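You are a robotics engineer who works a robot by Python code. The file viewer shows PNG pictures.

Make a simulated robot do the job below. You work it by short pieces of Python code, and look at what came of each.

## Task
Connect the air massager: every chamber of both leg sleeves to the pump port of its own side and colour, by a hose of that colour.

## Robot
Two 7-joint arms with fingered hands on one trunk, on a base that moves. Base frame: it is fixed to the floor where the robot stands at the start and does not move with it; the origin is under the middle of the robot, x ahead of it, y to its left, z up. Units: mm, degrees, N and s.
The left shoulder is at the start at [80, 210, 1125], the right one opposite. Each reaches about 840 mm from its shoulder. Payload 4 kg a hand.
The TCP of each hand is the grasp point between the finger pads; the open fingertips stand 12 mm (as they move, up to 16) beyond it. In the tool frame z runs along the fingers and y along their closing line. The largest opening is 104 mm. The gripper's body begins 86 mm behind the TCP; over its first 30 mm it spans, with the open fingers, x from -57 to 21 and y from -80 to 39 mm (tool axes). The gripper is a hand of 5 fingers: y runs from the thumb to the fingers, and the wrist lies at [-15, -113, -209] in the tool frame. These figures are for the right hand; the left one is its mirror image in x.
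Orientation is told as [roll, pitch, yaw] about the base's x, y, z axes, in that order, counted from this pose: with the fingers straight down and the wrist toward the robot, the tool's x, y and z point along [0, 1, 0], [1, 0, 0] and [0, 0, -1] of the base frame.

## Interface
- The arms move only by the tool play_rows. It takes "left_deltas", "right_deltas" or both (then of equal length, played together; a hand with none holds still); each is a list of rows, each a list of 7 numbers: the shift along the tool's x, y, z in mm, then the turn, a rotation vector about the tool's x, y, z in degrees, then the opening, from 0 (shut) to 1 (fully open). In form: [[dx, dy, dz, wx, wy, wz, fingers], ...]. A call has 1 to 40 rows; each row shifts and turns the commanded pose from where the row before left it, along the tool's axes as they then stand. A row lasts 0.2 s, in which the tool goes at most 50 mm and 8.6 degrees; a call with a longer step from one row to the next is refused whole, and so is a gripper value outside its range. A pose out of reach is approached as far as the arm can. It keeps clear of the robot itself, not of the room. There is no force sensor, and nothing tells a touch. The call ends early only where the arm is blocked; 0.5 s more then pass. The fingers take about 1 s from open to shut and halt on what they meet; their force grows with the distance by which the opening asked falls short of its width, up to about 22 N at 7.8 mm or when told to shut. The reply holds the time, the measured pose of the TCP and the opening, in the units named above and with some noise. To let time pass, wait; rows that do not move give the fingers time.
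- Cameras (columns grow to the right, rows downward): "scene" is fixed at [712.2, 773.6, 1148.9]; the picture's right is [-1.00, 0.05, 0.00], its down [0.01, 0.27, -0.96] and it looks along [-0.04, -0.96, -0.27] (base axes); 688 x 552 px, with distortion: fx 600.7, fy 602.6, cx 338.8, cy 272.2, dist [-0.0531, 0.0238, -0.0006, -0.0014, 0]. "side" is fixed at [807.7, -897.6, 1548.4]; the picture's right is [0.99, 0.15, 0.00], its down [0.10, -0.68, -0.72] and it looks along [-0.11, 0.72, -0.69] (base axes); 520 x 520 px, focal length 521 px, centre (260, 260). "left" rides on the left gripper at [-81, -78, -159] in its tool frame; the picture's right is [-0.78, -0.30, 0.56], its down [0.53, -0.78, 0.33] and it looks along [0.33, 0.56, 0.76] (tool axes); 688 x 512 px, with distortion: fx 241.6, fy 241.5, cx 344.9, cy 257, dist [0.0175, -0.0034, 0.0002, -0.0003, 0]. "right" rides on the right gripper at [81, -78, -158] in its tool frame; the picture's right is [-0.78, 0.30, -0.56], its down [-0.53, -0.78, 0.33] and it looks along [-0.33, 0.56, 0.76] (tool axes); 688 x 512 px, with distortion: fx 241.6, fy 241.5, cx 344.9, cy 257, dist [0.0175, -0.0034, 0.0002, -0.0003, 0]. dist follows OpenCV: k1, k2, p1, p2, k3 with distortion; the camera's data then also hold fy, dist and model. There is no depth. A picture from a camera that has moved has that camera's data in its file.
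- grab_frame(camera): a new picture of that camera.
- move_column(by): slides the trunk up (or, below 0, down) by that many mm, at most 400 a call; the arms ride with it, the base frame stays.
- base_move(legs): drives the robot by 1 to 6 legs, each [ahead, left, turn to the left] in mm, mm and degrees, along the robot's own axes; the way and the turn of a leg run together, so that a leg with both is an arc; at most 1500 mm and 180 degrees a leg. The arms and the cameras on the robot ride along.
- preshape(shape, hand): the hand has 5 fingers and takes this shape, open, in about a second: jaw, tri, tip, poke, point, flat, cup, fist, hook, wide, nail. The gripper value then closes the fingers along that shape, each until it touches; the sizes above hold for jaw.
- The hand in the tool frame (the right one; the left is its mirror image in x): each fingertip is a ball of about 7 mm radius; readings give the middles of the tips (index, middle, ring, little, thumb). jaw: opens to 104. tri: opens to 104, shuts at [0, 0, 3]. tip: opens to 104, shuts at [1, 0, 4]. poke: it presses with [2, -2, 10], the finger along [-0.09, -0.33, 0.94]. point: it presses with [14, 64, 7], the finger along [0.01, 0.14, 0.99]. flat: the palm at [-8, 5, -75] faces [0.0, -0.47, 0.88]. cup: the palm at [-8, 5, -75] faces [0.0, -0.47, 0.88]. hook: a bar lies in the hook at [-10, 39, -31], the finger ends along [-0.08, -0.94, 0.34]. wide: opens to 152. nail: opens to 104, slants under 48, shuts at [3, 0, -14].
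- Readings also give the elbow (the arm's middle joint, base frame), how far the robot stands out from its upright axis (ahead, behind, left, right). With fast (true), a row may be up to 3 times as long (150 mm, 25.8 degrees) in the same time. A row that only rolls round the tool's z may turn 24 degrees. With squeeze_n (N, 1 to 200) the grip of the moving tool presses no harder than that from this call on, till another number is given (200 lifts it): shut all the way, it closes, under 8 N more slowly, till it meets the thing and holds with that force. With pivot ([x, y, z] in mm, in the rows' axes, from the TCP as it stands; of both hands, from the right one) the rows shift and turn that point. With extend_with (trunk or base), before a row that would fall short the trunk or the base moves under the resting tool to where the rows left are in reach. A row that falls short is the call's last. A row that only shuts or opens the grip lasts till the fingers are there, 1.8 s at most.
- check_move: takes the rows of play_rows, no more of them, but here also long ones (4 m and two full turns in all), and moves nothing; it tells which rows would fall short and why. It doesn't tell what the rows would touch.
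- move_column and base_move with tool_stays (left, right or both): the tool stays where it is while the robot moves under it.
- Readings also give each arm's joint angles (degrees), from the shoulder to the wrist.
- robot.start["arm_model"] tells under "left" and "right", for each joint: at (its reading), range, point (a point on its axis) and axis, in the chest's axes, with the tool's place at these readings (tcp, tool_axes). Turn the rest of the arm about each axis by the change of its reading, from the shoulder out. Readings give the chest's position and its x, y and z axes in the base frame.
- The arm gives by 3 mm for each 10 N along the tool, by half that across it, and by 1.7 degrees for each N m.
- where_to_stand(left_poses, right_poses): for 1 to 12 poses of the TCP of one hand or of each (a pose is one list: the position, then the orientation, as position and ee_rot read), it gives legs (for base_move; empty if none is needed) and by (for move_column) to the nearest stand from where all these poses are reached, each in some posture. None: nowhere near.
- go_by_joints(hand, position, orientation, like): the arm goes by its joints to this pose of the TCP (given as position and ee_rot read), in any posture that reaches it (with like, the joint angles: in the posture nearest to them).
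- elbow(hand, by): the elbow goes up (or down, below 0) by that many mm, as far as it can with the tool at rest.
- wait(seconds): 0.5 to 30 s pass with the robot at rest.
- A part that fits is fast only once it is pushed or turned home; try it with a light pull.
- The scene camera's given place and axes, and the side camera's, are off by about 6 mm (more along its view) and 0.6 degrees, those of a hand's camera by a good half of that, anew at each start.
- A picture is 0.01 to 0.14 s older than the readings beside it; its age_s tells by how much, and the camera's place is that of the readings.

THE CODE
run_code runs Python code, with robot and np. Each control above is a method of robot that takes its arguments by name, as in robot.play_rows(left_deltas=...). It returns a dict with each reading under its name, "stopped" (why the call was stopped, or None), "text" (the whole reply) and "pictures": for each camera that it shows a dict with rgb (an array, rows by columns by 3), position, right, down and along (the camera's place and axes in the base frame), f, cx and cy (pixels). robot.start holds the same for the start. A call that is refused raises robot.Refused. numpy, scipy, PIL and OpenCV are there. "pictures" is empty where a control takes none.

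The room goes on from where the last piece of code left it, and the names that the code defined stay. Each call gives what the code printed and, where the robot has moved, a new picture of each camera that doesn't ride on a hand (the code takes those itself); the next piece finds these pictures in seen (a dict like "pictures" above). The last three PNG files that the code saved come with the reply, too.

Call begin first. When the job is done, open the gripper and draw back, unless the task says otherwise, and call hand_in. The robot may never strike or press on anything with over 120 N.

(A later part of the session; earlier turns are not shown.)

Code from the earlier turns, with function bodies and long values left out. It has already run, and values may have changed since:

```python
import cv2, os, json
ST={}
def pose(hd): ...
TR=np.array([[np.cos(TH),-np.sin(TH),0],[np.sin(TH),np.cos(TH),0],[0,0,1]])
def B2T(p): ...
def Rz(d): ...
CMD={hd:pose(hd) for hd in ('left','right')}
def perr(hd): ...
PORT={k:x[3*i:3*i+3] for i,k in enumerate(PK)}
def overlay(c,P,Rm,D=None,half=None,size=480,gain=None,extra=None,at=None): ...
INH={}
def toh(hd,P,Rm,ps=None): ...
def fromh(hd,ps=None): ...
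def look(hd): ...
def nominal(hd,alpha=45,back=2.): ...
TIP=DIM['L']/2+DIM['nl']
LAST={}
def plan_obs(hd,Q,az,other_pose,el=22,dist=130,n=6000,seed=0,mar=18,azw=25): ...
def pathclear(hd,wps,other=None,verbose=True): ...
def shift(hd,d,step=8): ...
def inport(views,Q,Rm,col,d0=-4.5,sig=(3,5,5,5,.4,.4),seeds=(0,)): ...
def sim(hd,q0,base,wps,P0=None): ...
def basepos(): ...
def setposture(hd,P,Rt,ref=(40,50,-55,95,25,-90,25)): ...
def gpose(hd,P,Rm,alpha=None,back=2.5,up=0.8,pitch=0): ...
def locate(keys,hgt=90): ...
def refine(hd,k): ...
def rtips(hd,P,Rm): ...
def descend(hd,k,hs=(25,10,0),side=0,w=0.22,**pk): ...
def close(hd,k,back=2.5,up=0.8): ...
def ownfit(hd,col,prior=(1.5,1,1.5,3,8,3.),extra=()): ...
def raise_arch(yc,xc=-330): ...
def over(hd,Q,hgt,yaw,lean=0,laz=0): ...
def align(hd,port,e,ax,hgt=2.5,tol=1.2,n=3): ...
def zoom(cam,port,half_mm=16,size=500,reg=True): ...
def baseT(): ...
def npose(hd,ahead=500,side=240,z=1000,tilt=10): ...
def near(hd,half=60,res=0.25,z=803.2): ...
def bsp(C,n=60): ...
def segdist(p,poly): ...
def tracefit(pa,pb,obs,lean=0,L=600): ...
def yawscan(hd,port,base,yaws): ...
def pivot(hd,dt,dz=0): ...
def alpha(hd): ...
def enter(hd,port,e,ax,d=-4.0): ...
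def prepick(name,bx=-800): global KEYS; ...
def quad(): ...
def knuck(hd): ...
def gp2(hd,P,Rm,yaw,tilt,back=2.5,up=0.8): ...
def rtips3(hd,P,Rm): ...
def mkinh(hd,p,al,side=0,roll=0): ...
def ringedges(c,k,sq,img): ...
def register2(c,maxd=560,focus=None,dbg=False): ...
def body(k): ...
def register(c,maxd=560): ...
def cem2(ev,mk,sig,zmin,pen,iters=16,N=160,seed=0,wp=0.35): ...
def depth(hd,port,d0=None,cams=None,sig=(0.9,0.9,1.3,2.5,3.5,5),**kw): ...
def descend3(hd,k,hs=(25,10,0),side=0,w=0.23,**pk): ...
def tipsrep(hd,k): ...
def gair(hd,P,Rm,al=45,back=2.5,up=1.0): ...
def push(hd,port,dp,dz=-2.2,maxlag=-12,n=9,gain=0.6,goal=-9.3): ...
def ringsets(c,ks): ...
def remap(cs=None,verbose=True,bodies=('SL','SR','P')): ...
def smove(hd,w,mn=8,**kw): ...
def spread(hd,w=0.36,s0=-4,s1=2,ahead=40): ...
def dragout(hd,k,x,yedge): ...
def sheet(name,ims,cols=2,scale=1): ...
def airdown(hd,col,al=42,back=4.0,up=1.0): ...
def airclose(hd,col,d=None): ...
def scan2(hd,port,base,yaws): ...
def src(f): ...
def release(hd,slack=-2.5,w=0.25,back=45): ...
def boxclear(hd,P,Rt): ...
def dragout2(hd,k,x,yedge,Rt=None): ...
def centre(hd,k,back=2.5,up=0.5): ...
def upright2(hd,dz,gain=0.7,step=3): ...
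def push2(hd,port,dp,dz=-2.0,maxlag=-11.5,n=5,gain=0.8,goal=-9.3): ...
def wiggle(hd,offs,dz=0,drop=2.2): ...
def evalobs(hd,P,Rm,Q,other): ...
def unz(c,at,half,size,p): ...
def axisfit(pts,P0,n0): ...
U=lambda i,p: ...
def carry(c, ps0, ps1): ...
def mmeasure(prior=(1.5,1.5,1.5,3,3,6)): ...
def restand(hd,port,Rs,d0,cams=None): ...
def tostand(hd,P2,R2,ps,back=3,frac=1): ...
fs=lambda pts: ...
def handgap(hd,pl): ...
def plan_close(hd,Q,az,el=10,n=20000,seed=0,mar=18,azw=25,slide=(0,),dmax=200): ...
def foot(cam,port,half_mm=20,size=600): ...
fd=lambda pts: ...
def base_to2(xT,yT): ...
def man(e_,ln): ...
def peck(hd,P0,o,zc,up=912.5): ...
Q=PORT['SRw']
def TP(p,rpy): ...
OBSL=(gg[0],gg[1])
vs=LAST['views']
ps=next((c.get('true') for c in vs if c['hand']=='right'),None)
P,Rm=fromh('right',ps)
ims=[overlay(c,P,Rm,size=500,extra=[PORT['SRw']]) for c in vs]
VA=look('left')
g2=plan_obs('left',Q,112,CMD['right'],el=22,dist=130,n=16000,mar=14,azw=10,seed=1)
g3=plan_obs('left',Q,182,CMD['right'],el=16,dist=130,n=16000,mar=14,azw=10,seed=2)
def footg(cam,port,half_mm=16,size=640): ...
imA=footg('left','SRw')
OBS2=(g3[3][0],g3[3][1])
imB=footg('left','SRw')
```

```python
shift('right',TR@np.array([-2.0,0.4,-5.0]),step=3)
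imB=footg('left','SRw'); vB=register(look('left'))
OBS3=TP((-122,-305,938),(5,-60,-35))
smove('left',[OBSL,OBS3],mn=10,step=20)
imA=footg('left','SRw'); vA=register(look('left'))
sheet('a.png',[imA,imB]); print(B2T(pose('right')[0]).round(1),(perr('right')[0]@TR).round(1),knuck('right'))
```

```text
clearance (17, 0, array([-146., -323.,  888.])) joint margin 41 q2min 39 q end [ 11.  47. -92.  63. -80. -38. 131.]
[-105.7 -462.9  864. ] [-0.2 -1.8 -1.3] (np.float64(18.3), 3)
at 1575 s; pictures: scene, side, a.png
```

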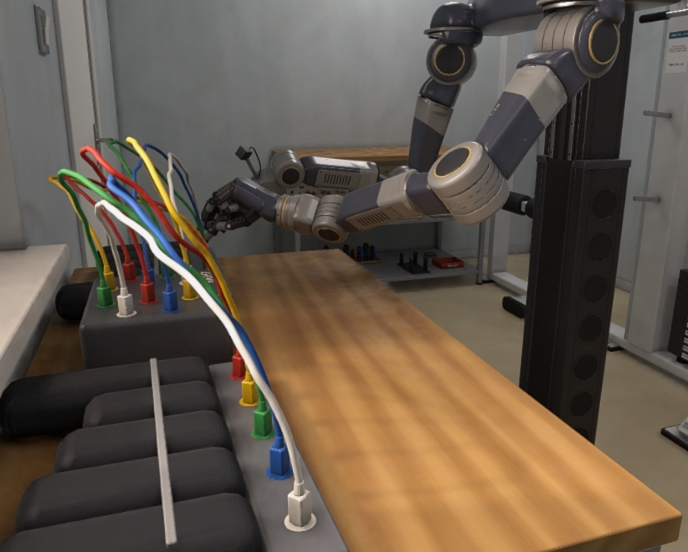

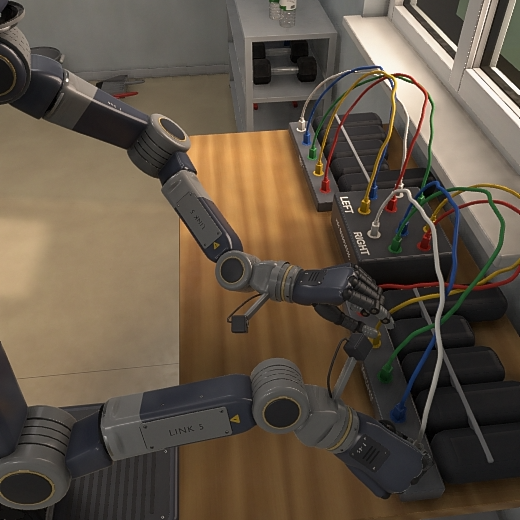

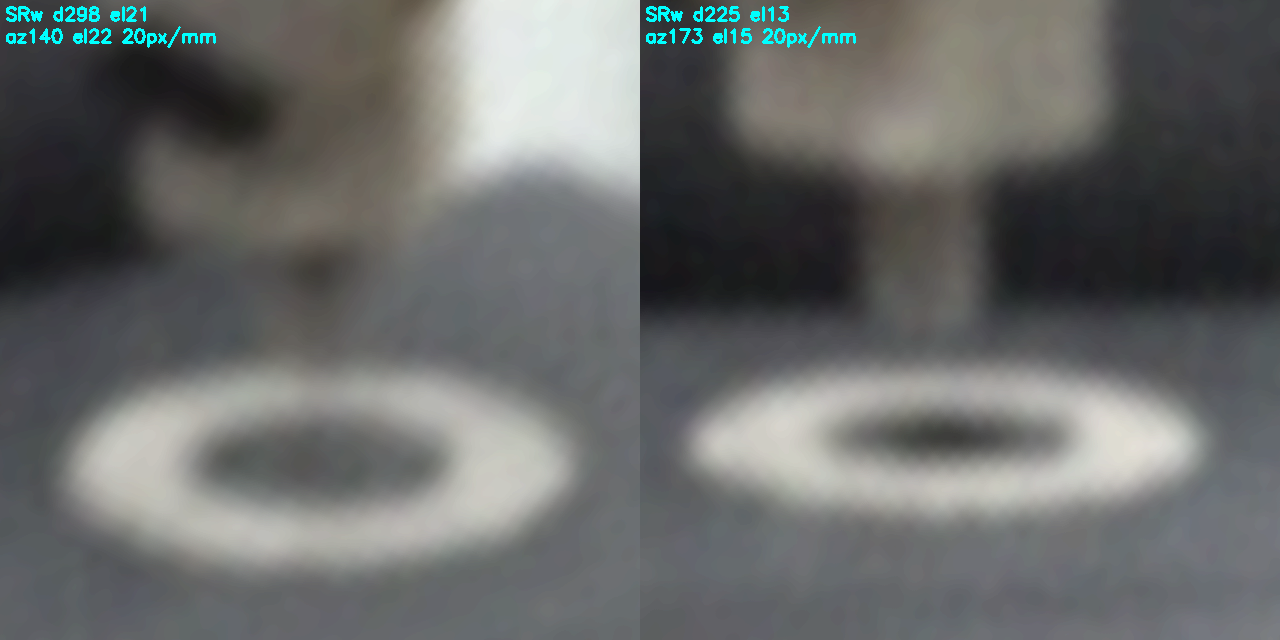

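```python
shift('right',TR@np.array([0.6,-0.6,-3.0]),step=2)
print(B2T(pose('right')[0]).round(1),(perr('right')[0]@TR).round(1))
imA=footg('left','SRw')
smove('left',[OBSL,OBS2],mn=10,step=20)
imB=footg('left','SRw')
sheet('a.png',[imA,imB]); print(B2T(pose('right')[0]).round(1),(perr('right')[0]@TR).round(1),knuck('right'))
```

```text
[-103.4 -465.5  860.8] [-1.9  0.1 -1.1]
 clearance (17, 0, array([-146., -323.,  888.])) joint margin 32 q2min 39 q end [-33.  48. -67.  34. -44. -65.  98.]
[-103.4 -465.3  860.9] [-2.  -0.1 -1.2] (np.float64(14.8), 3)
at 1579 s; pictures: scene, side, a.png
```

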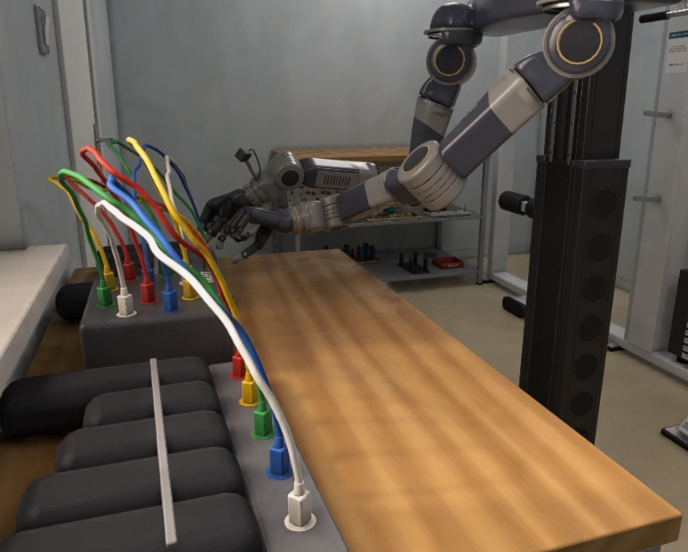

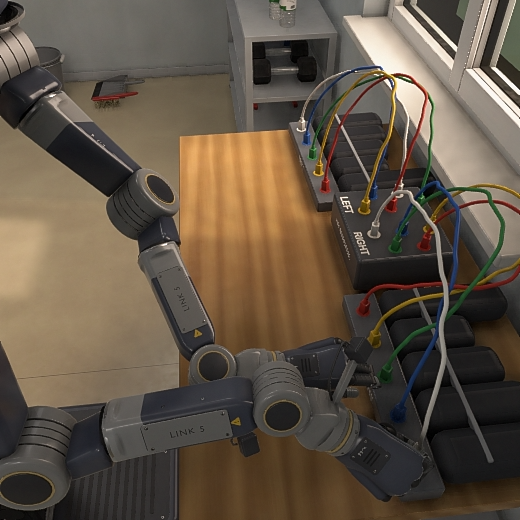

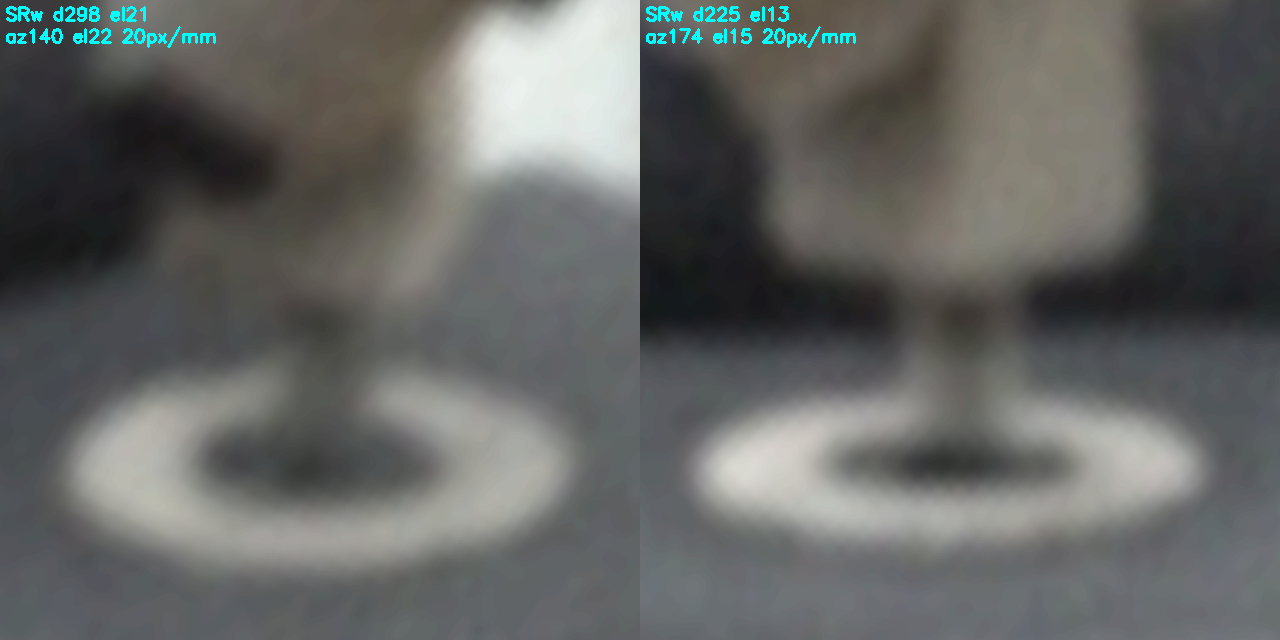

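```python
shift('right',TR@np.array([-0.1,0.2,-5.5]),step=2)
print(B2T(pose('right')[0]).round(1),(perr('right')[0]@TR).round(1),knuck('right'))
sheet('a.png',[footg('left','SRw',24,600),footg('right','SRw',30,600)])
```

```text
[-104.2 -465.7  857.3] [-1.3  0.5 -3.1] (np.float64(14.1), 3)
at 1580 s; pictures: scene, side, a.png
```

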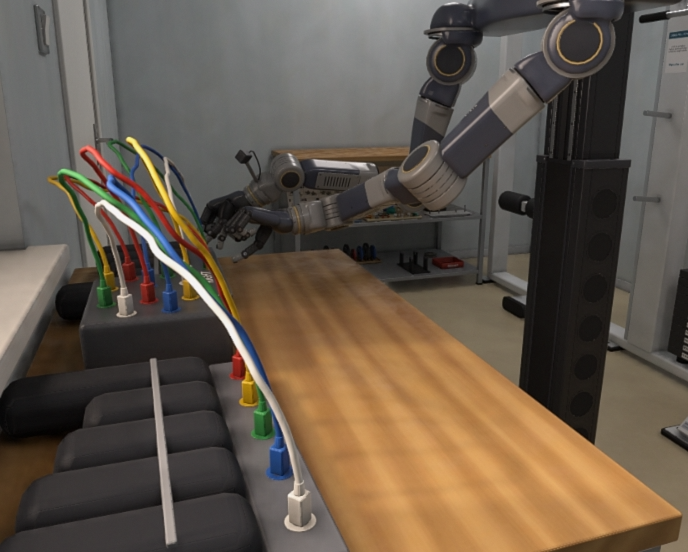

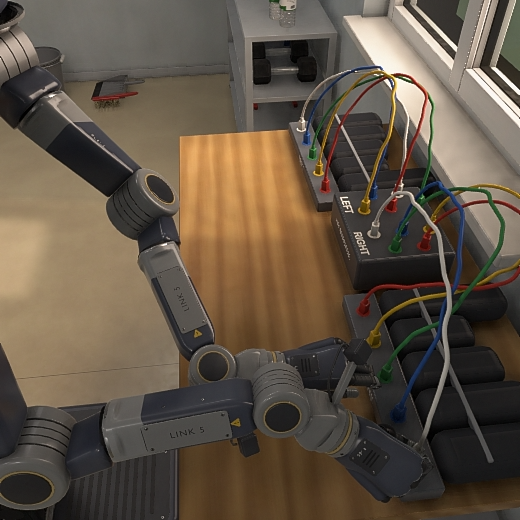

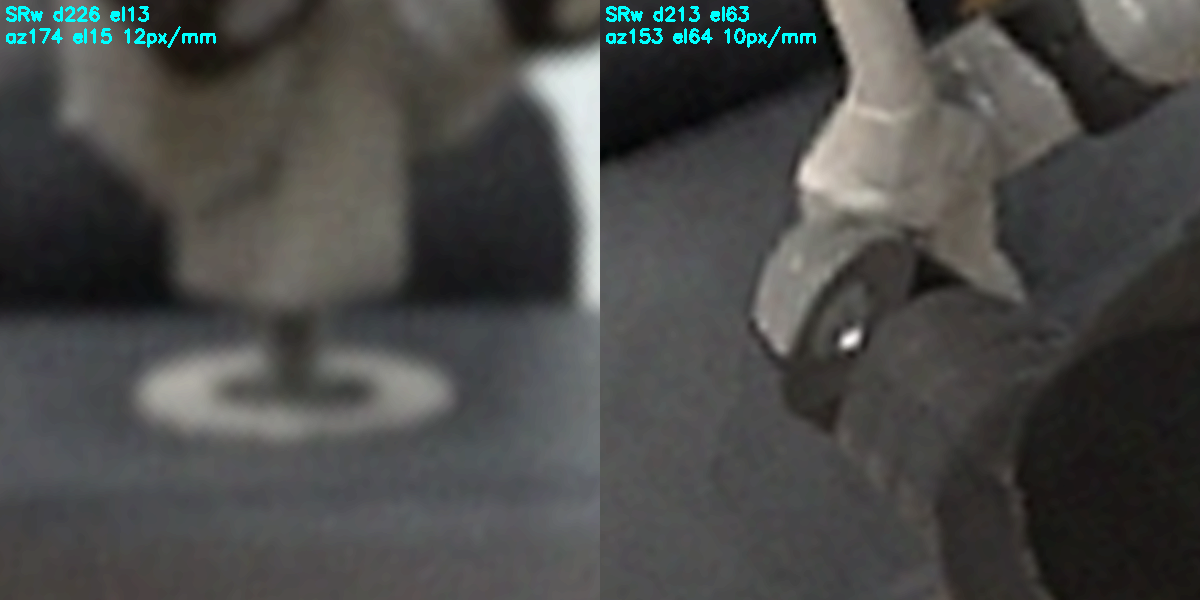

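```python
imB=footg('left','SRw',30,600); vB=register(look('left'))
smove('left',[OBSL,OBS3],mn=10,step=20)
imA=footg('left','SRw',30,600); vA=register(look('left'))
sheet('a.png',[imA,imB,footg('left','SRw',14,600)],cols=3); print(B2T(pose('right')[0]).round(1),(perr('right')[0]@TR).round(1),ST['right_fingertips'][0],ST['right_fingertips'][4])
```

```text
clearance (17, 0, array([-146., -323.,  888.])) joint margin 41 q2min 39 q end [ 11.  47. -92.  63. -79. -39. 131.]
[-104.1 -465.5  856.9] [-1.3  0.4 -2.7] [1.0, 10.6, 4.2] [-0.4, -12.0, 3.2]
at 1582 s; pictures: scene, side, a.png
```

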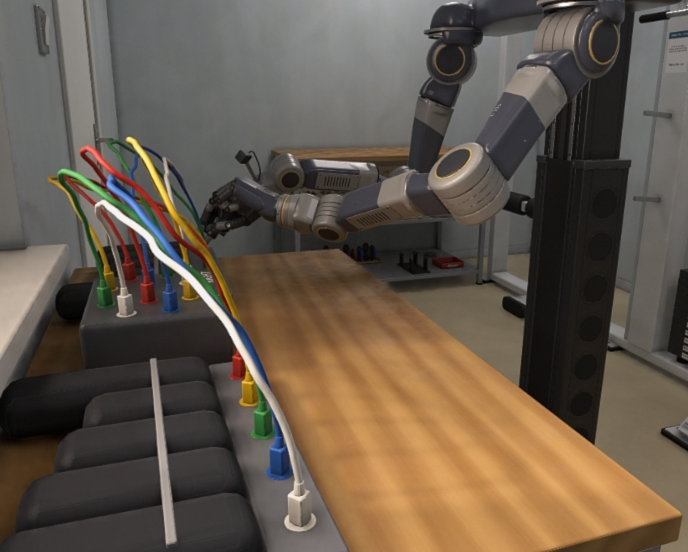

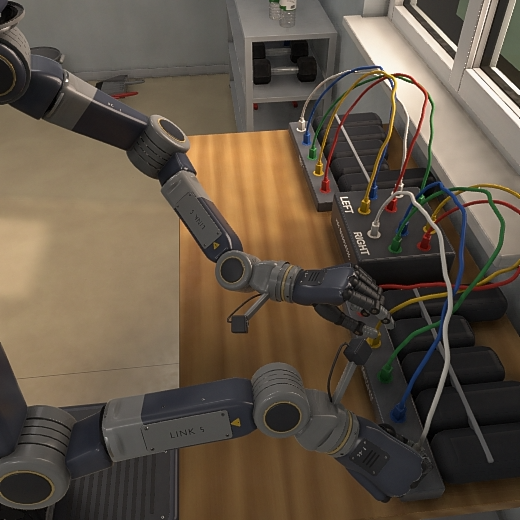

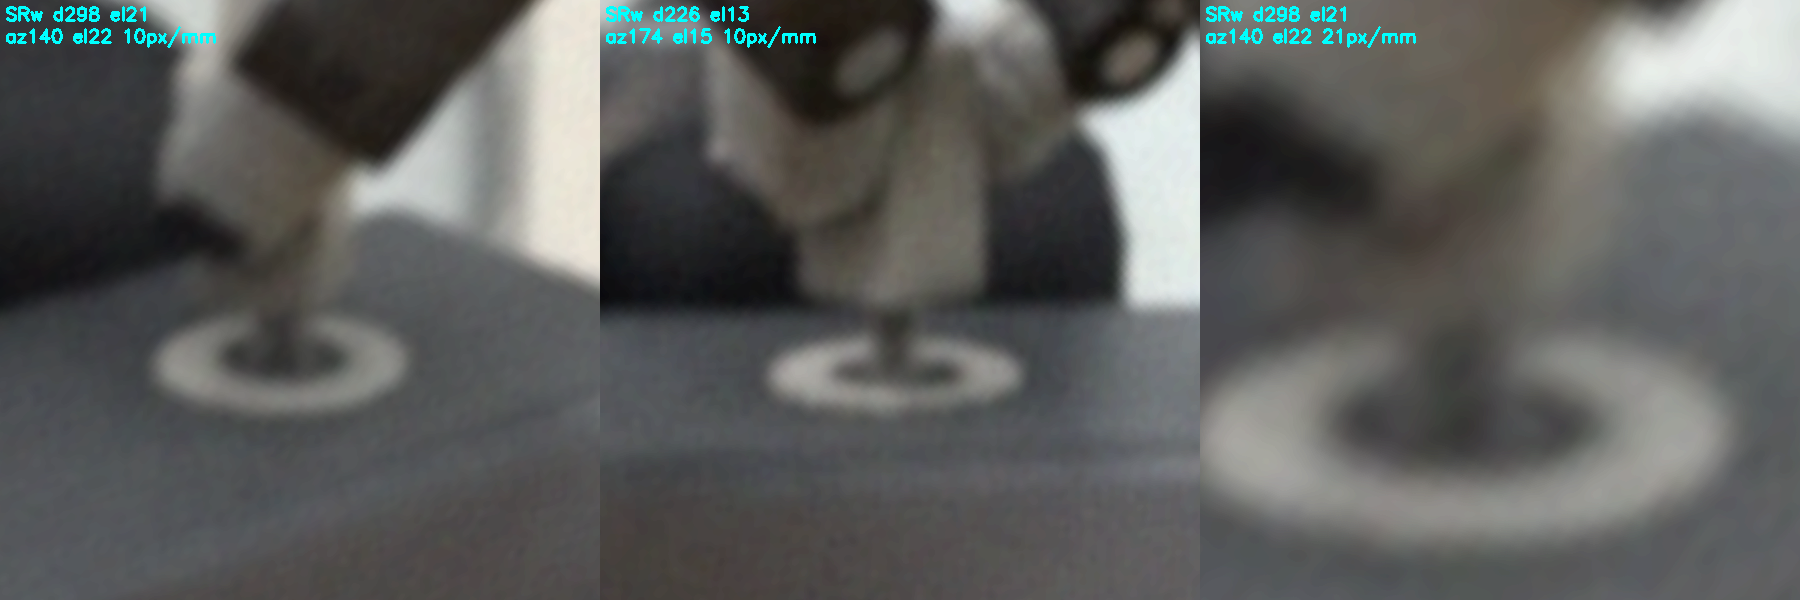

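```python
R0_=TR@Rz(-58)@np.array([[0,1,0],[1,0,0],[0,0,-1.]])
vo=look('right')
P,Rm,dp=inport([vA,vB],Q,R0_,'w',d0=-2,sig=(1.5,5,5,8,.4,.4),seeds=(0,1,2))
print(dp,np.degrees(-(Rm[:,2]@TR)[:2]).round(1),LAST['score'])
print(toh('right',P,Rm)[0].round(1),toh('right',P,Rm)[1].round(2))
sheet('a.png',[overlay(c,P,Rm,size=550) for c in (vA,vB,vo)],cols=3)
```

```text
-3.547672213767342 [ 7.3 -2.4] -14.517733020436209
[-2.7 -0.2  9.4] [[ 0.68  0.09 -0.73]
 [-0.27  0.95 -0.13]
 [ 0.68  0.28  0.67]]
at 1582 s; pictures: a.png
```

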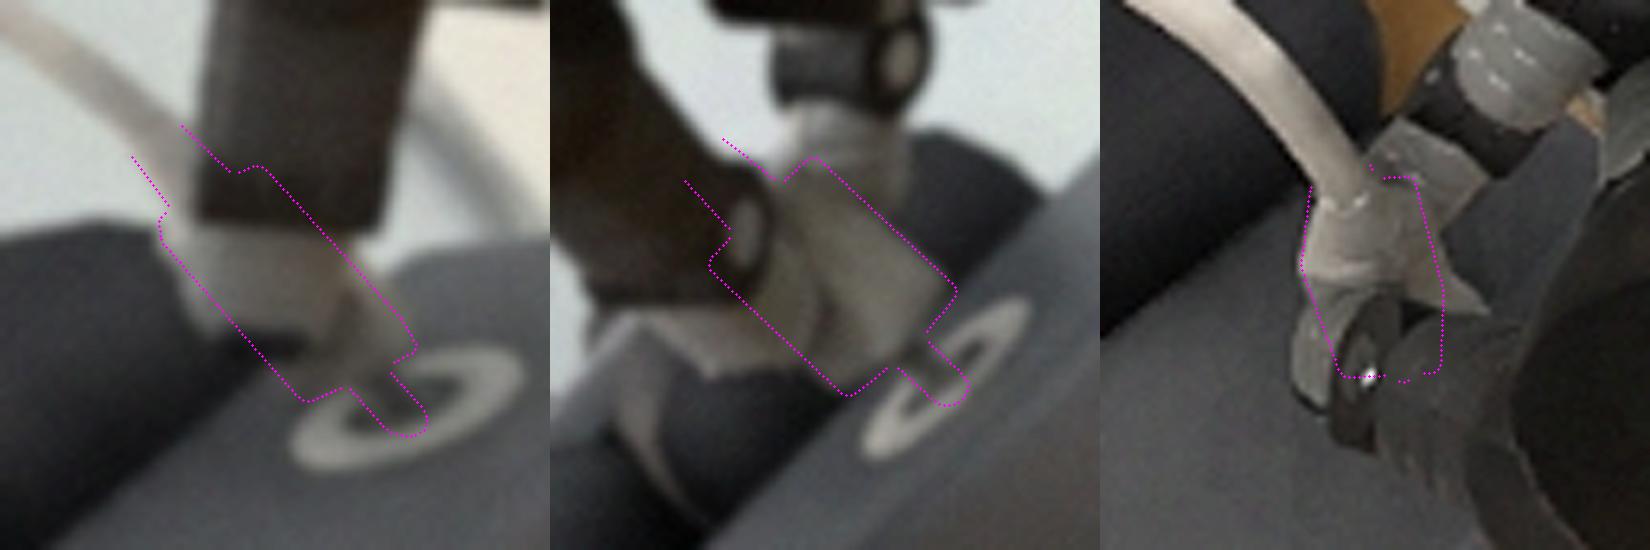

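```python
INH['right']=toh('right',P,Rm); LAST.update(P=P,R=Rm,dp=-3.0,port='SRw')
upright2('right',-2.0,gain=0.7)
print(B2T(pose('right')[0]).round(1),(perr('right')[0]@TR).round(1),knuck('right'))
imA=footg('left','SRw',30,600); vA=register(look('left'))
smove('left',[OBSL,OBS2],mn=8,step=20)
imB=footg('left','SRw',30,600); vB=register(look('left'))
P,Rm,dp=inport([vA,vB],Q,Rm,'w',d0=-4,sig=(1.5,4,4,6,.4,.4),seeds=(0,1,2))
print(dp,np.degrees(-(Rm[:,2]@TR)[:2]).round(1),LAST['score'])
sheet('a.png',[imA,imB]+[overlay(c,P,Rm,size=600) for c in (vA,vB)],cols=2)
```

```text
[-106.9 -464.2  856.2] [-1.1 -0.  -4. ] (np.float64(18.0), 3)
 clearance (6, 13, array([-146., -323.,  888.])) joint margin 33 q2min 39 q end [-33.  48. -66.  35. -44. -65.  98.]
Traceback (most recent call last):
  File "code399", line 5, in <module>
    smove('left',[OBSL,OBS2],mn=8,step=20)
    ~~~~~^^^^^^^^^^^^^^^^^^^^^^^^^^^^^^^^^
  File "code212", line 2, in smove
    if pathclear(hd,w)<mn: raise Stop('clearance')
                           ^^^^^^^^^^^^^^^^^^^^^^^
Stop: clearance
at 1584 s; pictures: scene, side
```

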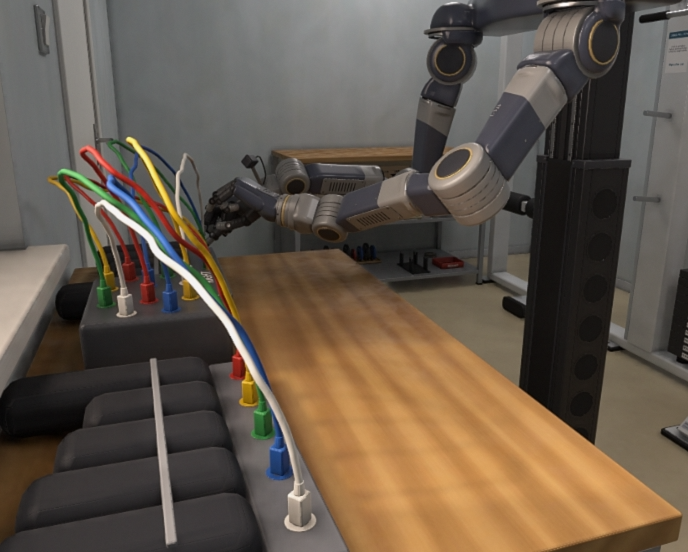

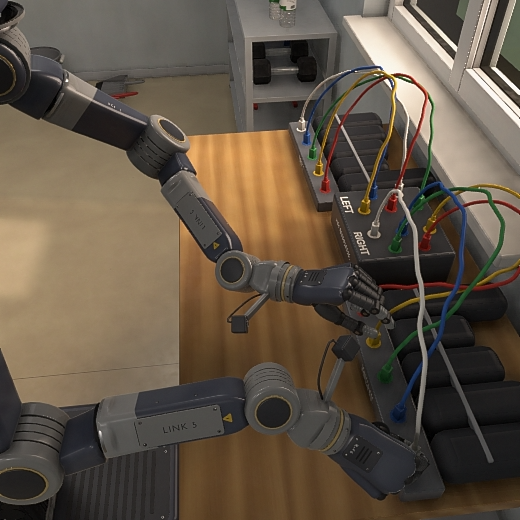

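```python
OBS2=(OBS2[0]+TR@np.array([-3,16,-3]),OBS2[1])
smove('left',[OBSL,OBS2],mn=10,step=20)
imB=footg('left','SRw',30,600); vB=register(look('left'))
P,Rm,dp=inport([vA,vB],Q,Rm,'w',d0=-4,sig=(1.5,4,4,6,.4,.4),seeds=(0,1,2))
print(dp,np.degrees(-(Rm[:,2]@TR)[:2]).round(1),LAST['score'])
sheet('a.png',[imA,imB]+[overlay(c,P,Rm,size=600) for c in (vA,vB)],cols=2)
```

```text
clearance (12, 13, array([-148., -315.,  886.])) joint margin 38 q2min 39 q end [-28.  45. -68.  40. -46. -66.  97.]
-4.932499206848725 [2.  1.3] -11.759028215595947
at 1587 s; pictures: scene, side, a.png
```

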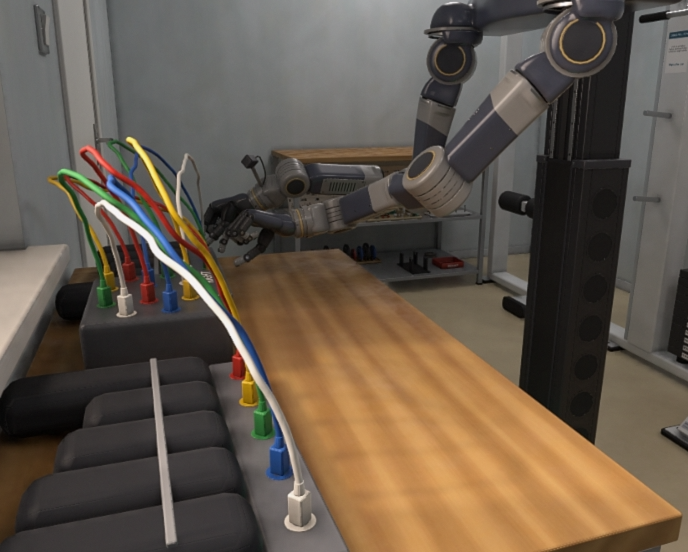

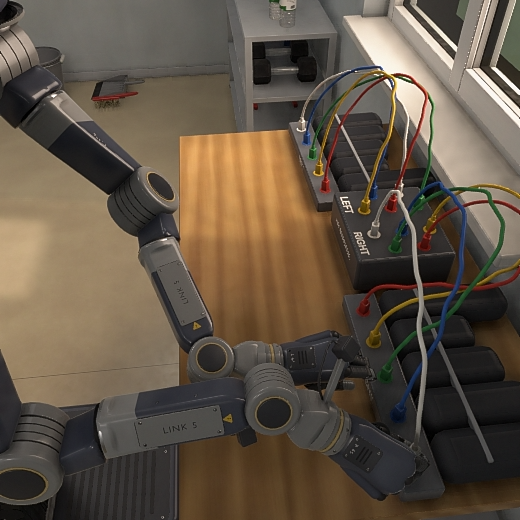

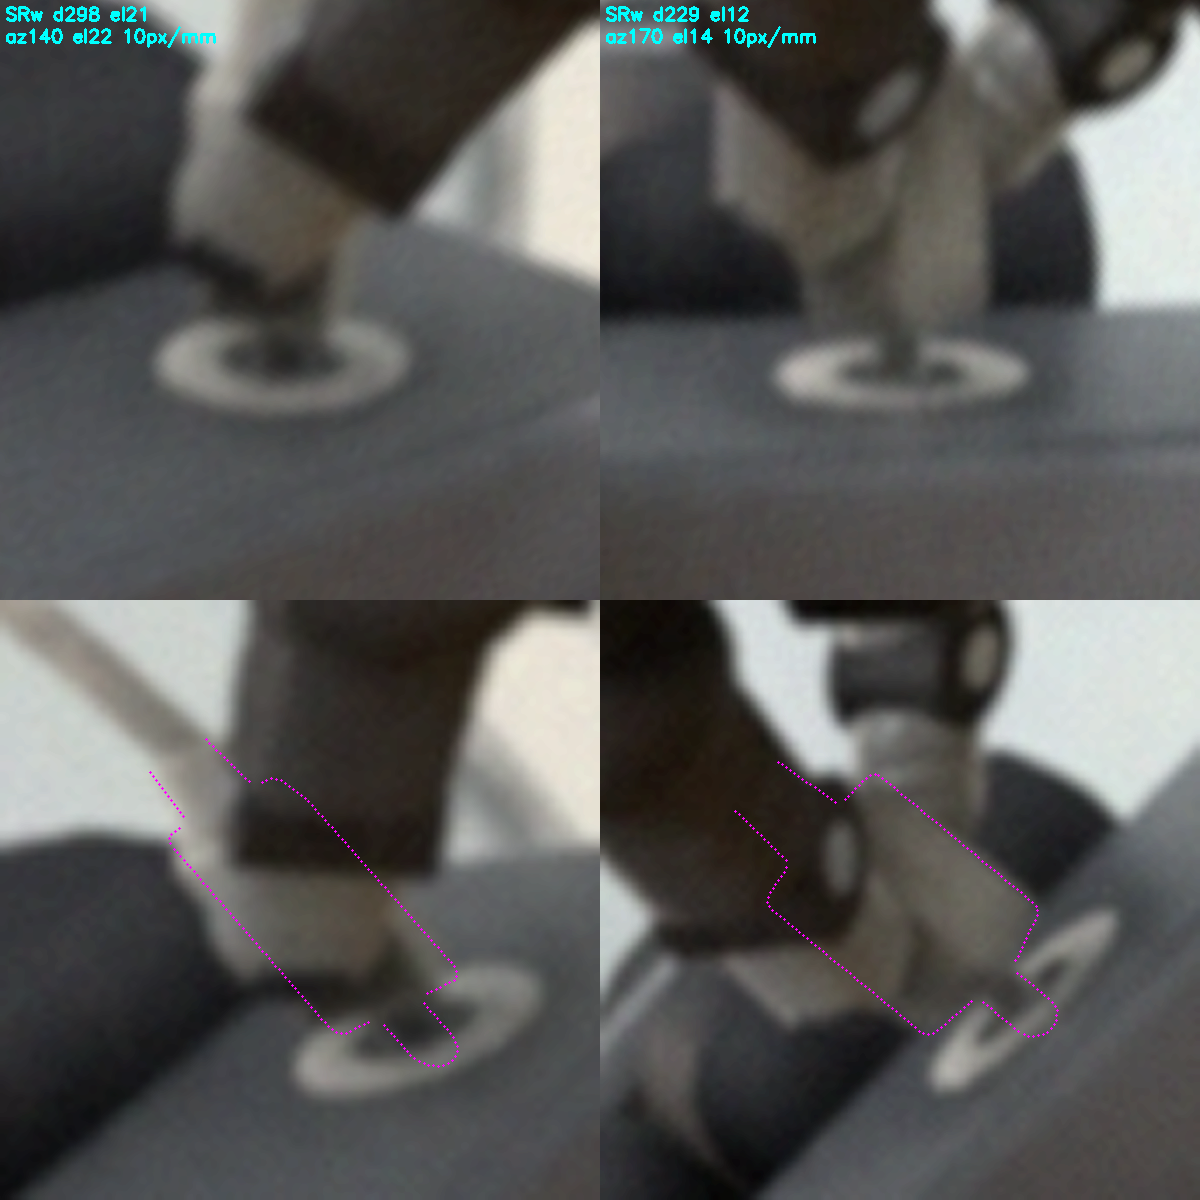

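```python
z0=pose('right')[0][2]; ims=[]
for i in range(4):
    lag=perr('right')[0][2]
    if lag<-9.5: break
    shift('right',TR@np.array([-0.15,-0.15,-2.0]),step=2)
    print('dz %.1f'%(pose('right')[0][2]-z0),(perr('right')[0]@TR).round(1),knuck('right'),ST['right_fingertips'][0],ST['right_fingertips'][4])
    ims.append(footg('left','SRw',26,450))
sheet('a.png',ims,cols=4)
```

```text
dz -0.1 [-0.7 -0.2 -5.6] (np.float64(18.4), 3) [1.0, 10.6, 4.2] [-0.4, -12.0, 3.2]
dz -0.6 [-1.6 -0.6 -7.1] (np.float64(17.7), 3) [1.0, 10.6, 4.2] [-0.4, -12.0, 3.2]
dz -1.4 [-1.3 -1.1 -8.3] (np.float64(18.0), 3) [1.0, 10.6, 4.2] [-0.4, -12.0, 3.2]
dz -2.9 [-1.9 -1.3 -8.8] (np.float64(17.1), 3) [1.0, 10.6, 4.2] [-0.4, -12.0, 3.2]
at 1591 s; pictures: scene, side, a.png
```

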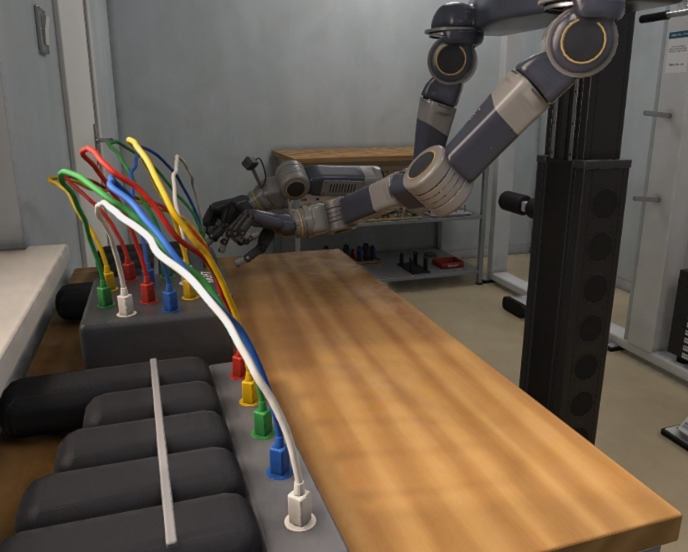

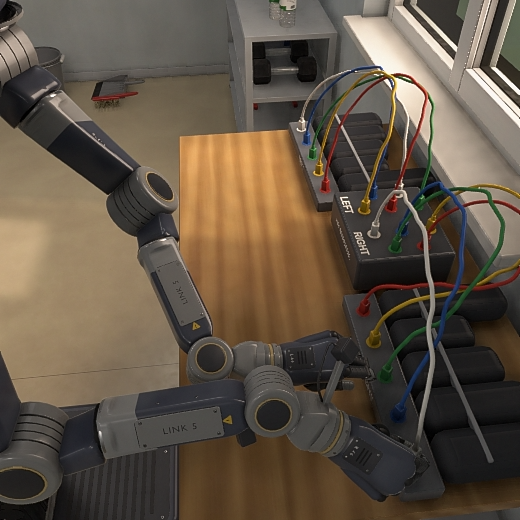

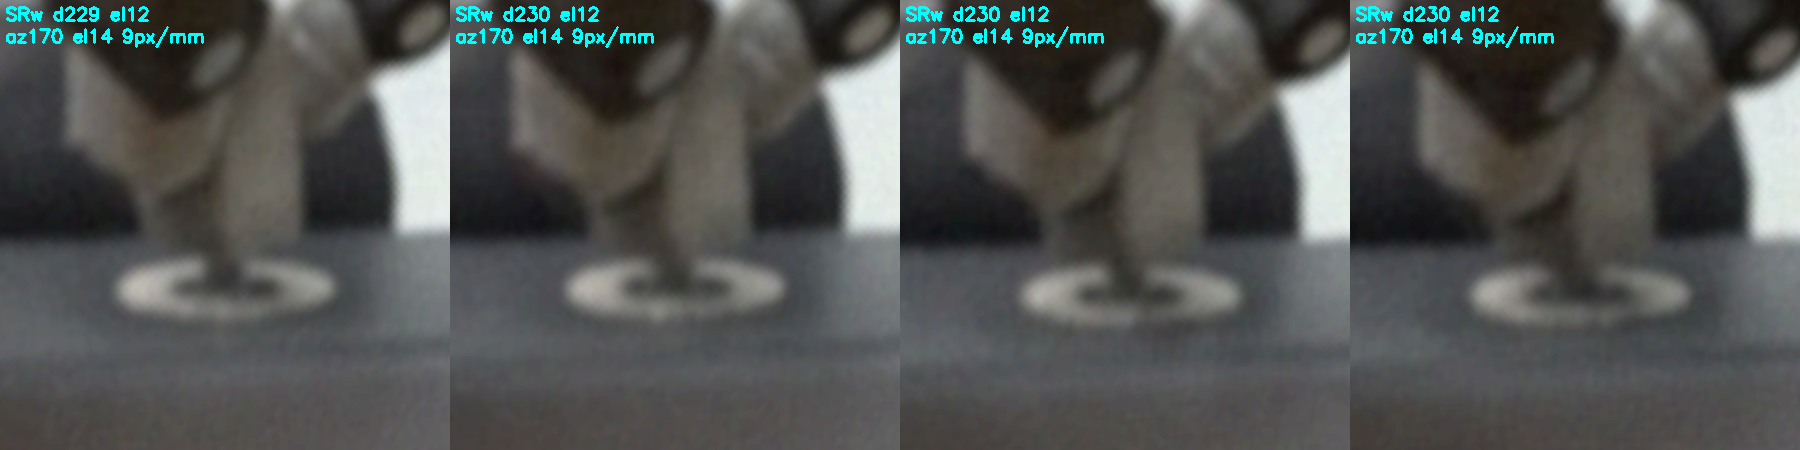

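```python
ok=wiggle('right',[(-0.8,-0.5),(-1.6,-1.0),(-1.6,0.3),(-0.4,-1.6)],dz=-1.0,drop=1.8)
print(ok,'dz %.1f'%(pose('right')[0][2]-z0),(perr('right')[0]@TR).round(1),knuck('right'))
sheet('a.png',[footg('left','SRw',26,600),footg('right','SRw',30,600)],cols=2)
```

```text
(-0.8, -0.5) z -0.2 lag [-2.1 -1.5 -9.6]
(-1.6, -1.0) z 0.0 lag [-1.8 -1.1 -9.8]
(-1.6, 0.3) z -0.1 lag [-1.8 -0.  -9.7]
(-0.4, -1.6) z -0.2 lag [-0.9 -1.5 -9.6]
False dz -3.1 [-0.9 -1.5 -9.6] (np.float64(18.5), 3)
at 1594 s; pictures: scene, side, a.png
```

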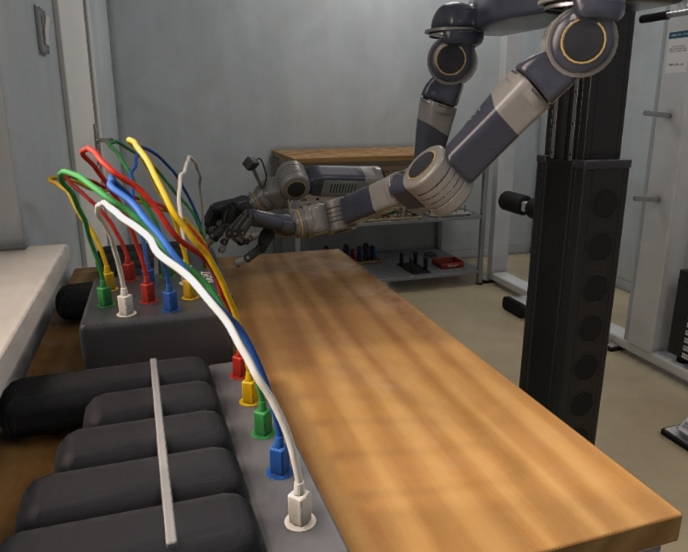

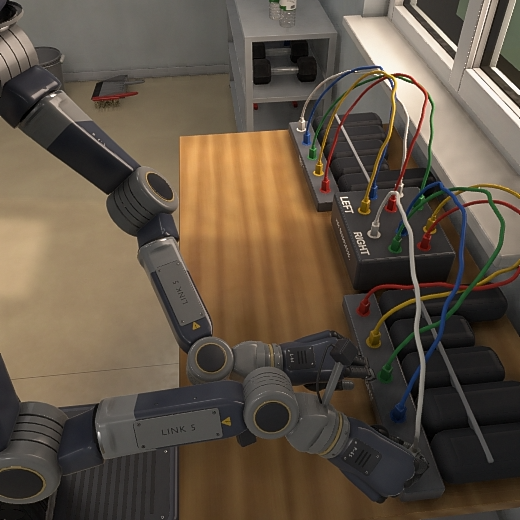

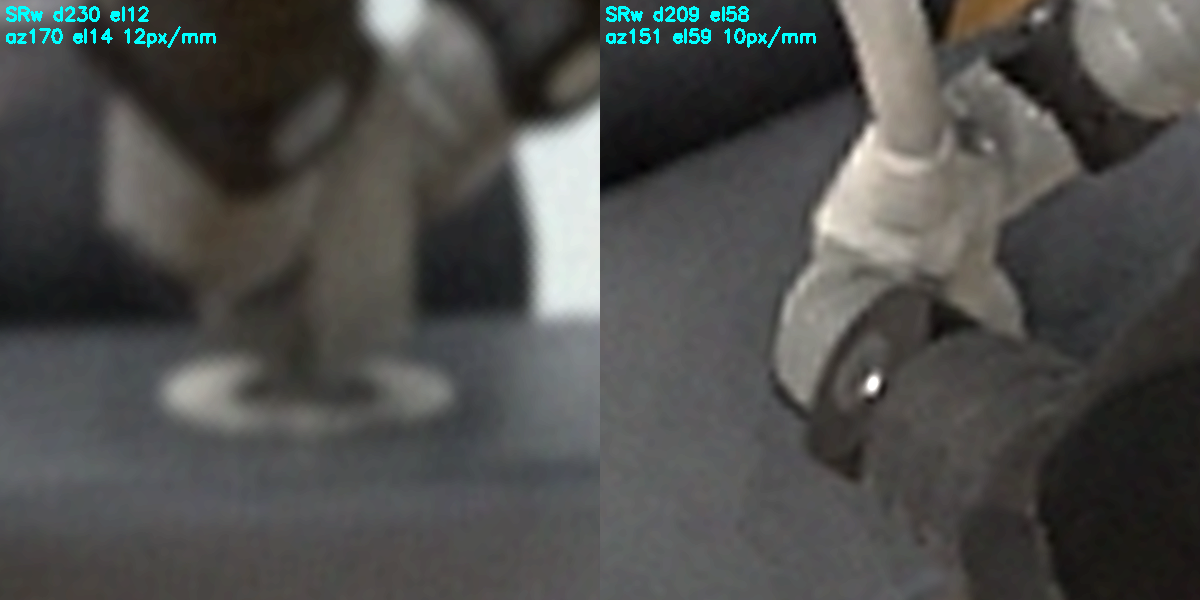

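```python
imB=footg('left','SRw',30,600); vB=register(look('left'))
smove('left',[OBSL,OBS3],mn=5,step=20)
imA=footg('left','SRw',30,600); vA=register(look('left'))
P,Rm,dp=inport([vA,vB],Q,Rm,'w',d0=-6.5,sig=(1.5,4,4,6,.4,.4),seeds=(0,1,2))
print(dp,np.degrees(-(Rm[:,2]@TR)[:2]).round(1),LAST['score'],(perr('right')[0]@TR).round(1),perr('right')[1])
sheet('a.png',[imA,imB]+[overlay(c,P,Rm,size=600) for c in (vA,vB)],cols=2)
```

```text
clearance (6, 13, array([-148., -315.,  886.])) joint margin 40 q2min 39 q end [ 11.  47. -91.  62. -80. -38. 132.]
-7.7826891364596085 [ 3.2 -1.5] -12.213699791680899 [-0.9 -1.6 -9.6] [-0.35  0.87 -0.03]
at 1596 s; pictures: scene, side, a.png
```

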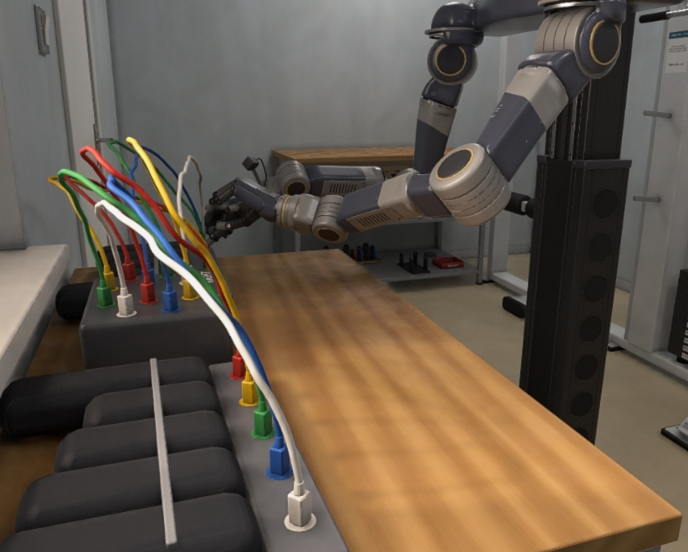

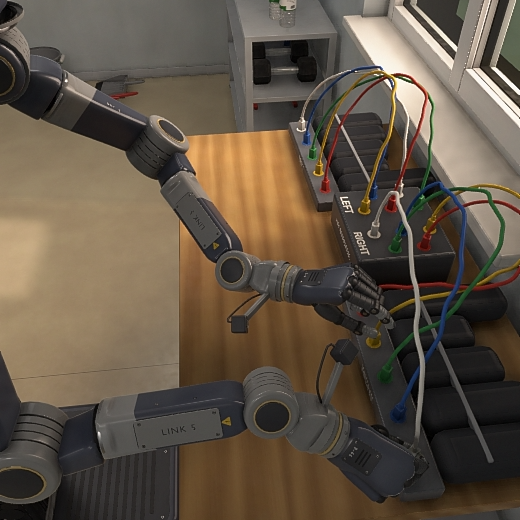

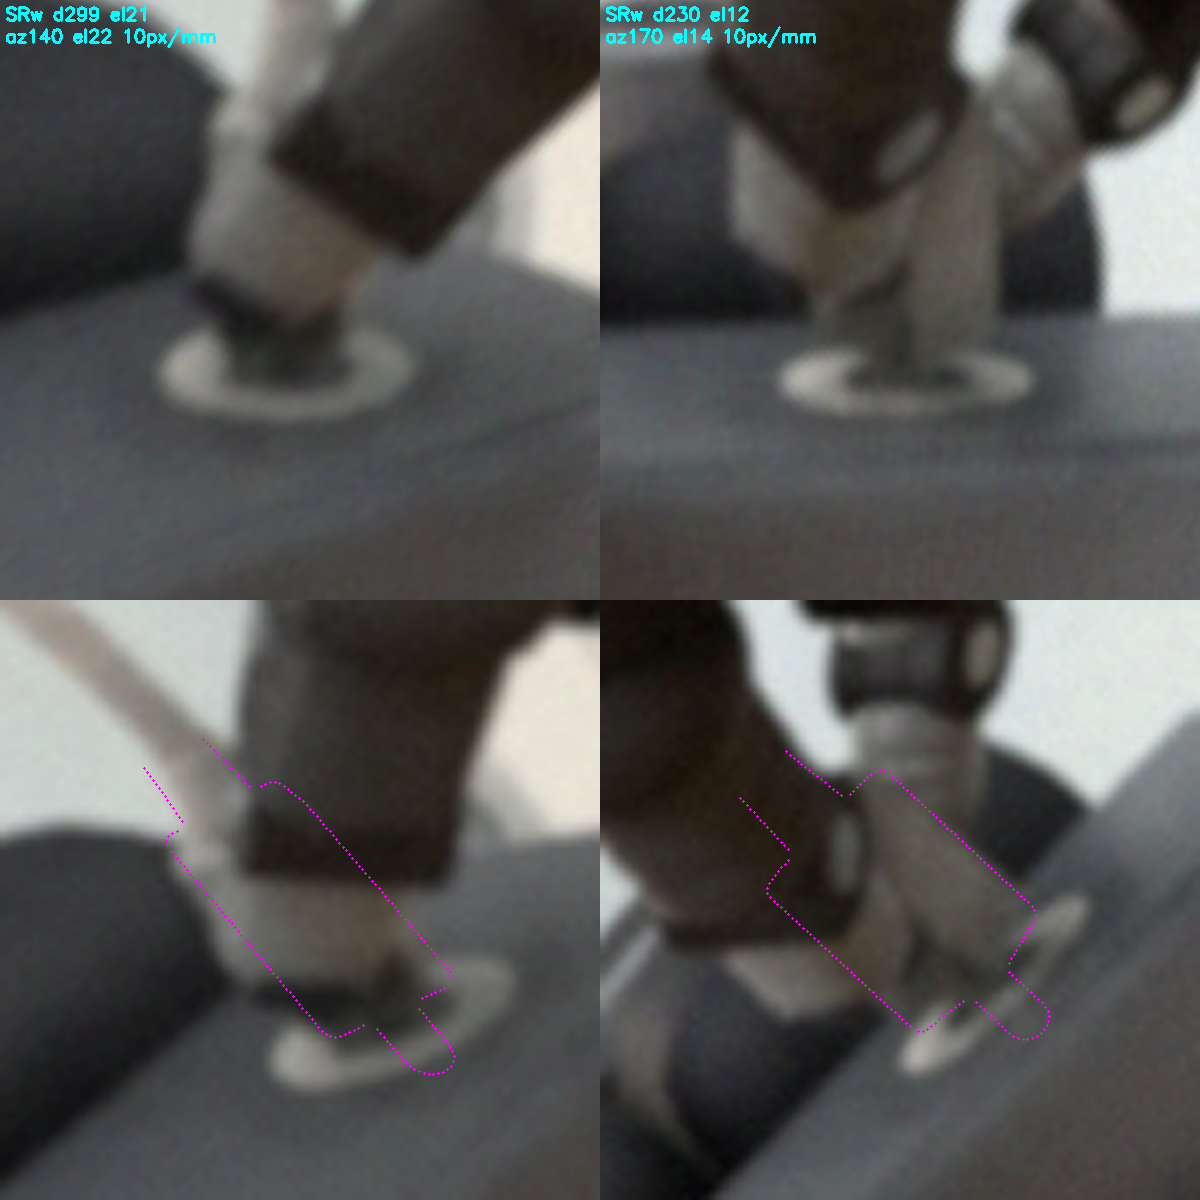

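```python
ok=wiggle('right',[(0.4,1.6),(-1.0,2.5),(-2.5,2.0),(-3.0,0.5),(0.5,0.5),(1.8,1.6),(1.0,3.0)],dz=-0.7,drop=1.5)
print(ok,'dz %.1f'%(pose('right')[0][2]-z0),(perr('right')[0]@TR).round(1),knuck('right'),ST['right_fingertips'][0],ST['right_fingertips'][4])
sheet('a.png',[footg('left','SRw',26,600),look('left')['rgb']],cols=2)
```

```text
(0.4, 1.6) z -1.3 lag [-1.6 -0.6 -9. ]
(-1.0, 2.5) z -1.4 lag [-2.7  0.1 -8.9]
(-2.5, 2.0) z -0.7 lag [-4.6 -0.3 -9.6]
(-3.0, 0.5) z -0.8 lag [-4.9 -1.5 -9.5]
(0.5, 0.5) z -1.3 lag [-0.3 -1.9 -9. ]
(1.8, 1.6) z -3.0 lag [-0.5 -1.  -7.3]
True dz -6.1 [-0.5 -1.  -7.3] (np.float64(16.3), 3) [1.0, 10.6, 4.2] [0.6, -12.4, 1.7]
at 1601 s; pictures: scene, side, a.png
```

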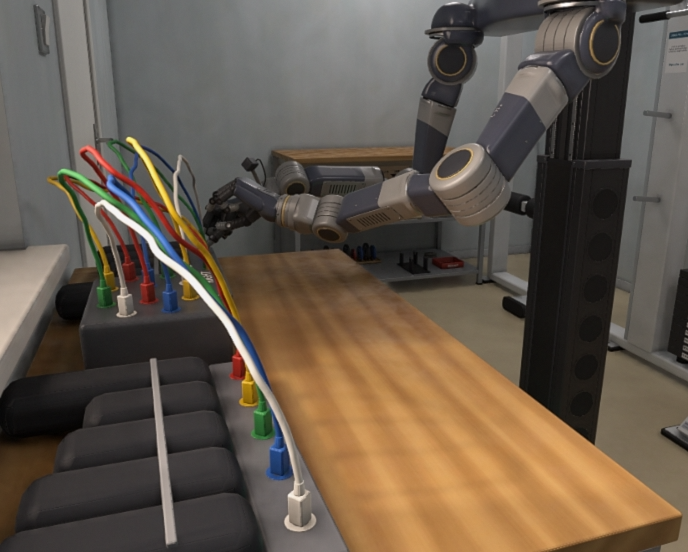

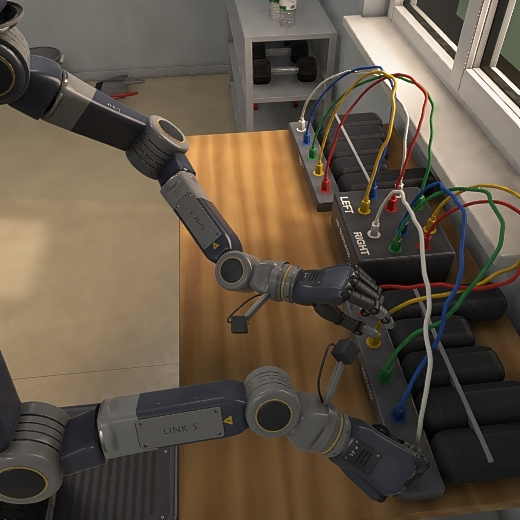

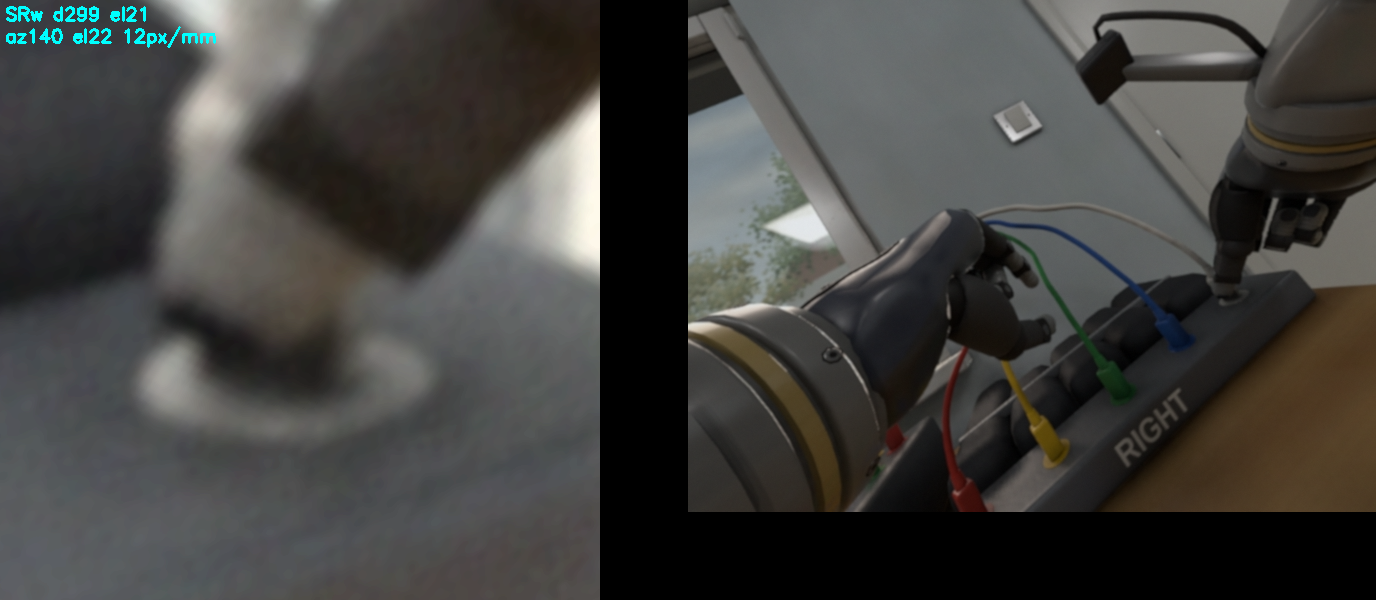

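```python
shift('right',TR@np.array([0,0.2,-1.6]),step=2)
print('dz %.1f'%(pose('right')[0][2]-z0),(perr('right')[0]@TR).round(1))
OBS2=(OBS2[0]+TR@np.array([-2,8,-2]),OBS2[1])
smove('left',[OBSL,OBS2],mn=8,step=20)
sheet('a.png',[footg('left','SRw',24,600),footg('left','SRb',24,600)],cols=2)
```

```text
dz -6.5 [-0.8 -1.  -8.5]
 clearance (7, 13, array([-149., -311.,  885.])) joint margin 39 q2min 39 q end [-27.  44. -68.  41. -47. -66.  96.]
Traceback (most recent call last):
  File "code405", line 4, in <module>
    smove('left',[OBSL,OBS2],mn=8,step=20)
    ~~~~~^^^^^^^^^^^^^^^^^^^^^^^^^^^^^^^^^
  File "code212", line 2, in smove
    if pathclear(hd,w)<mn: raise Stop('clearance')
                           ^^^^^^^^^^^^^^^^^^^^^^^
Stop: clearance
at 1602 s; pictures: scene, side
```

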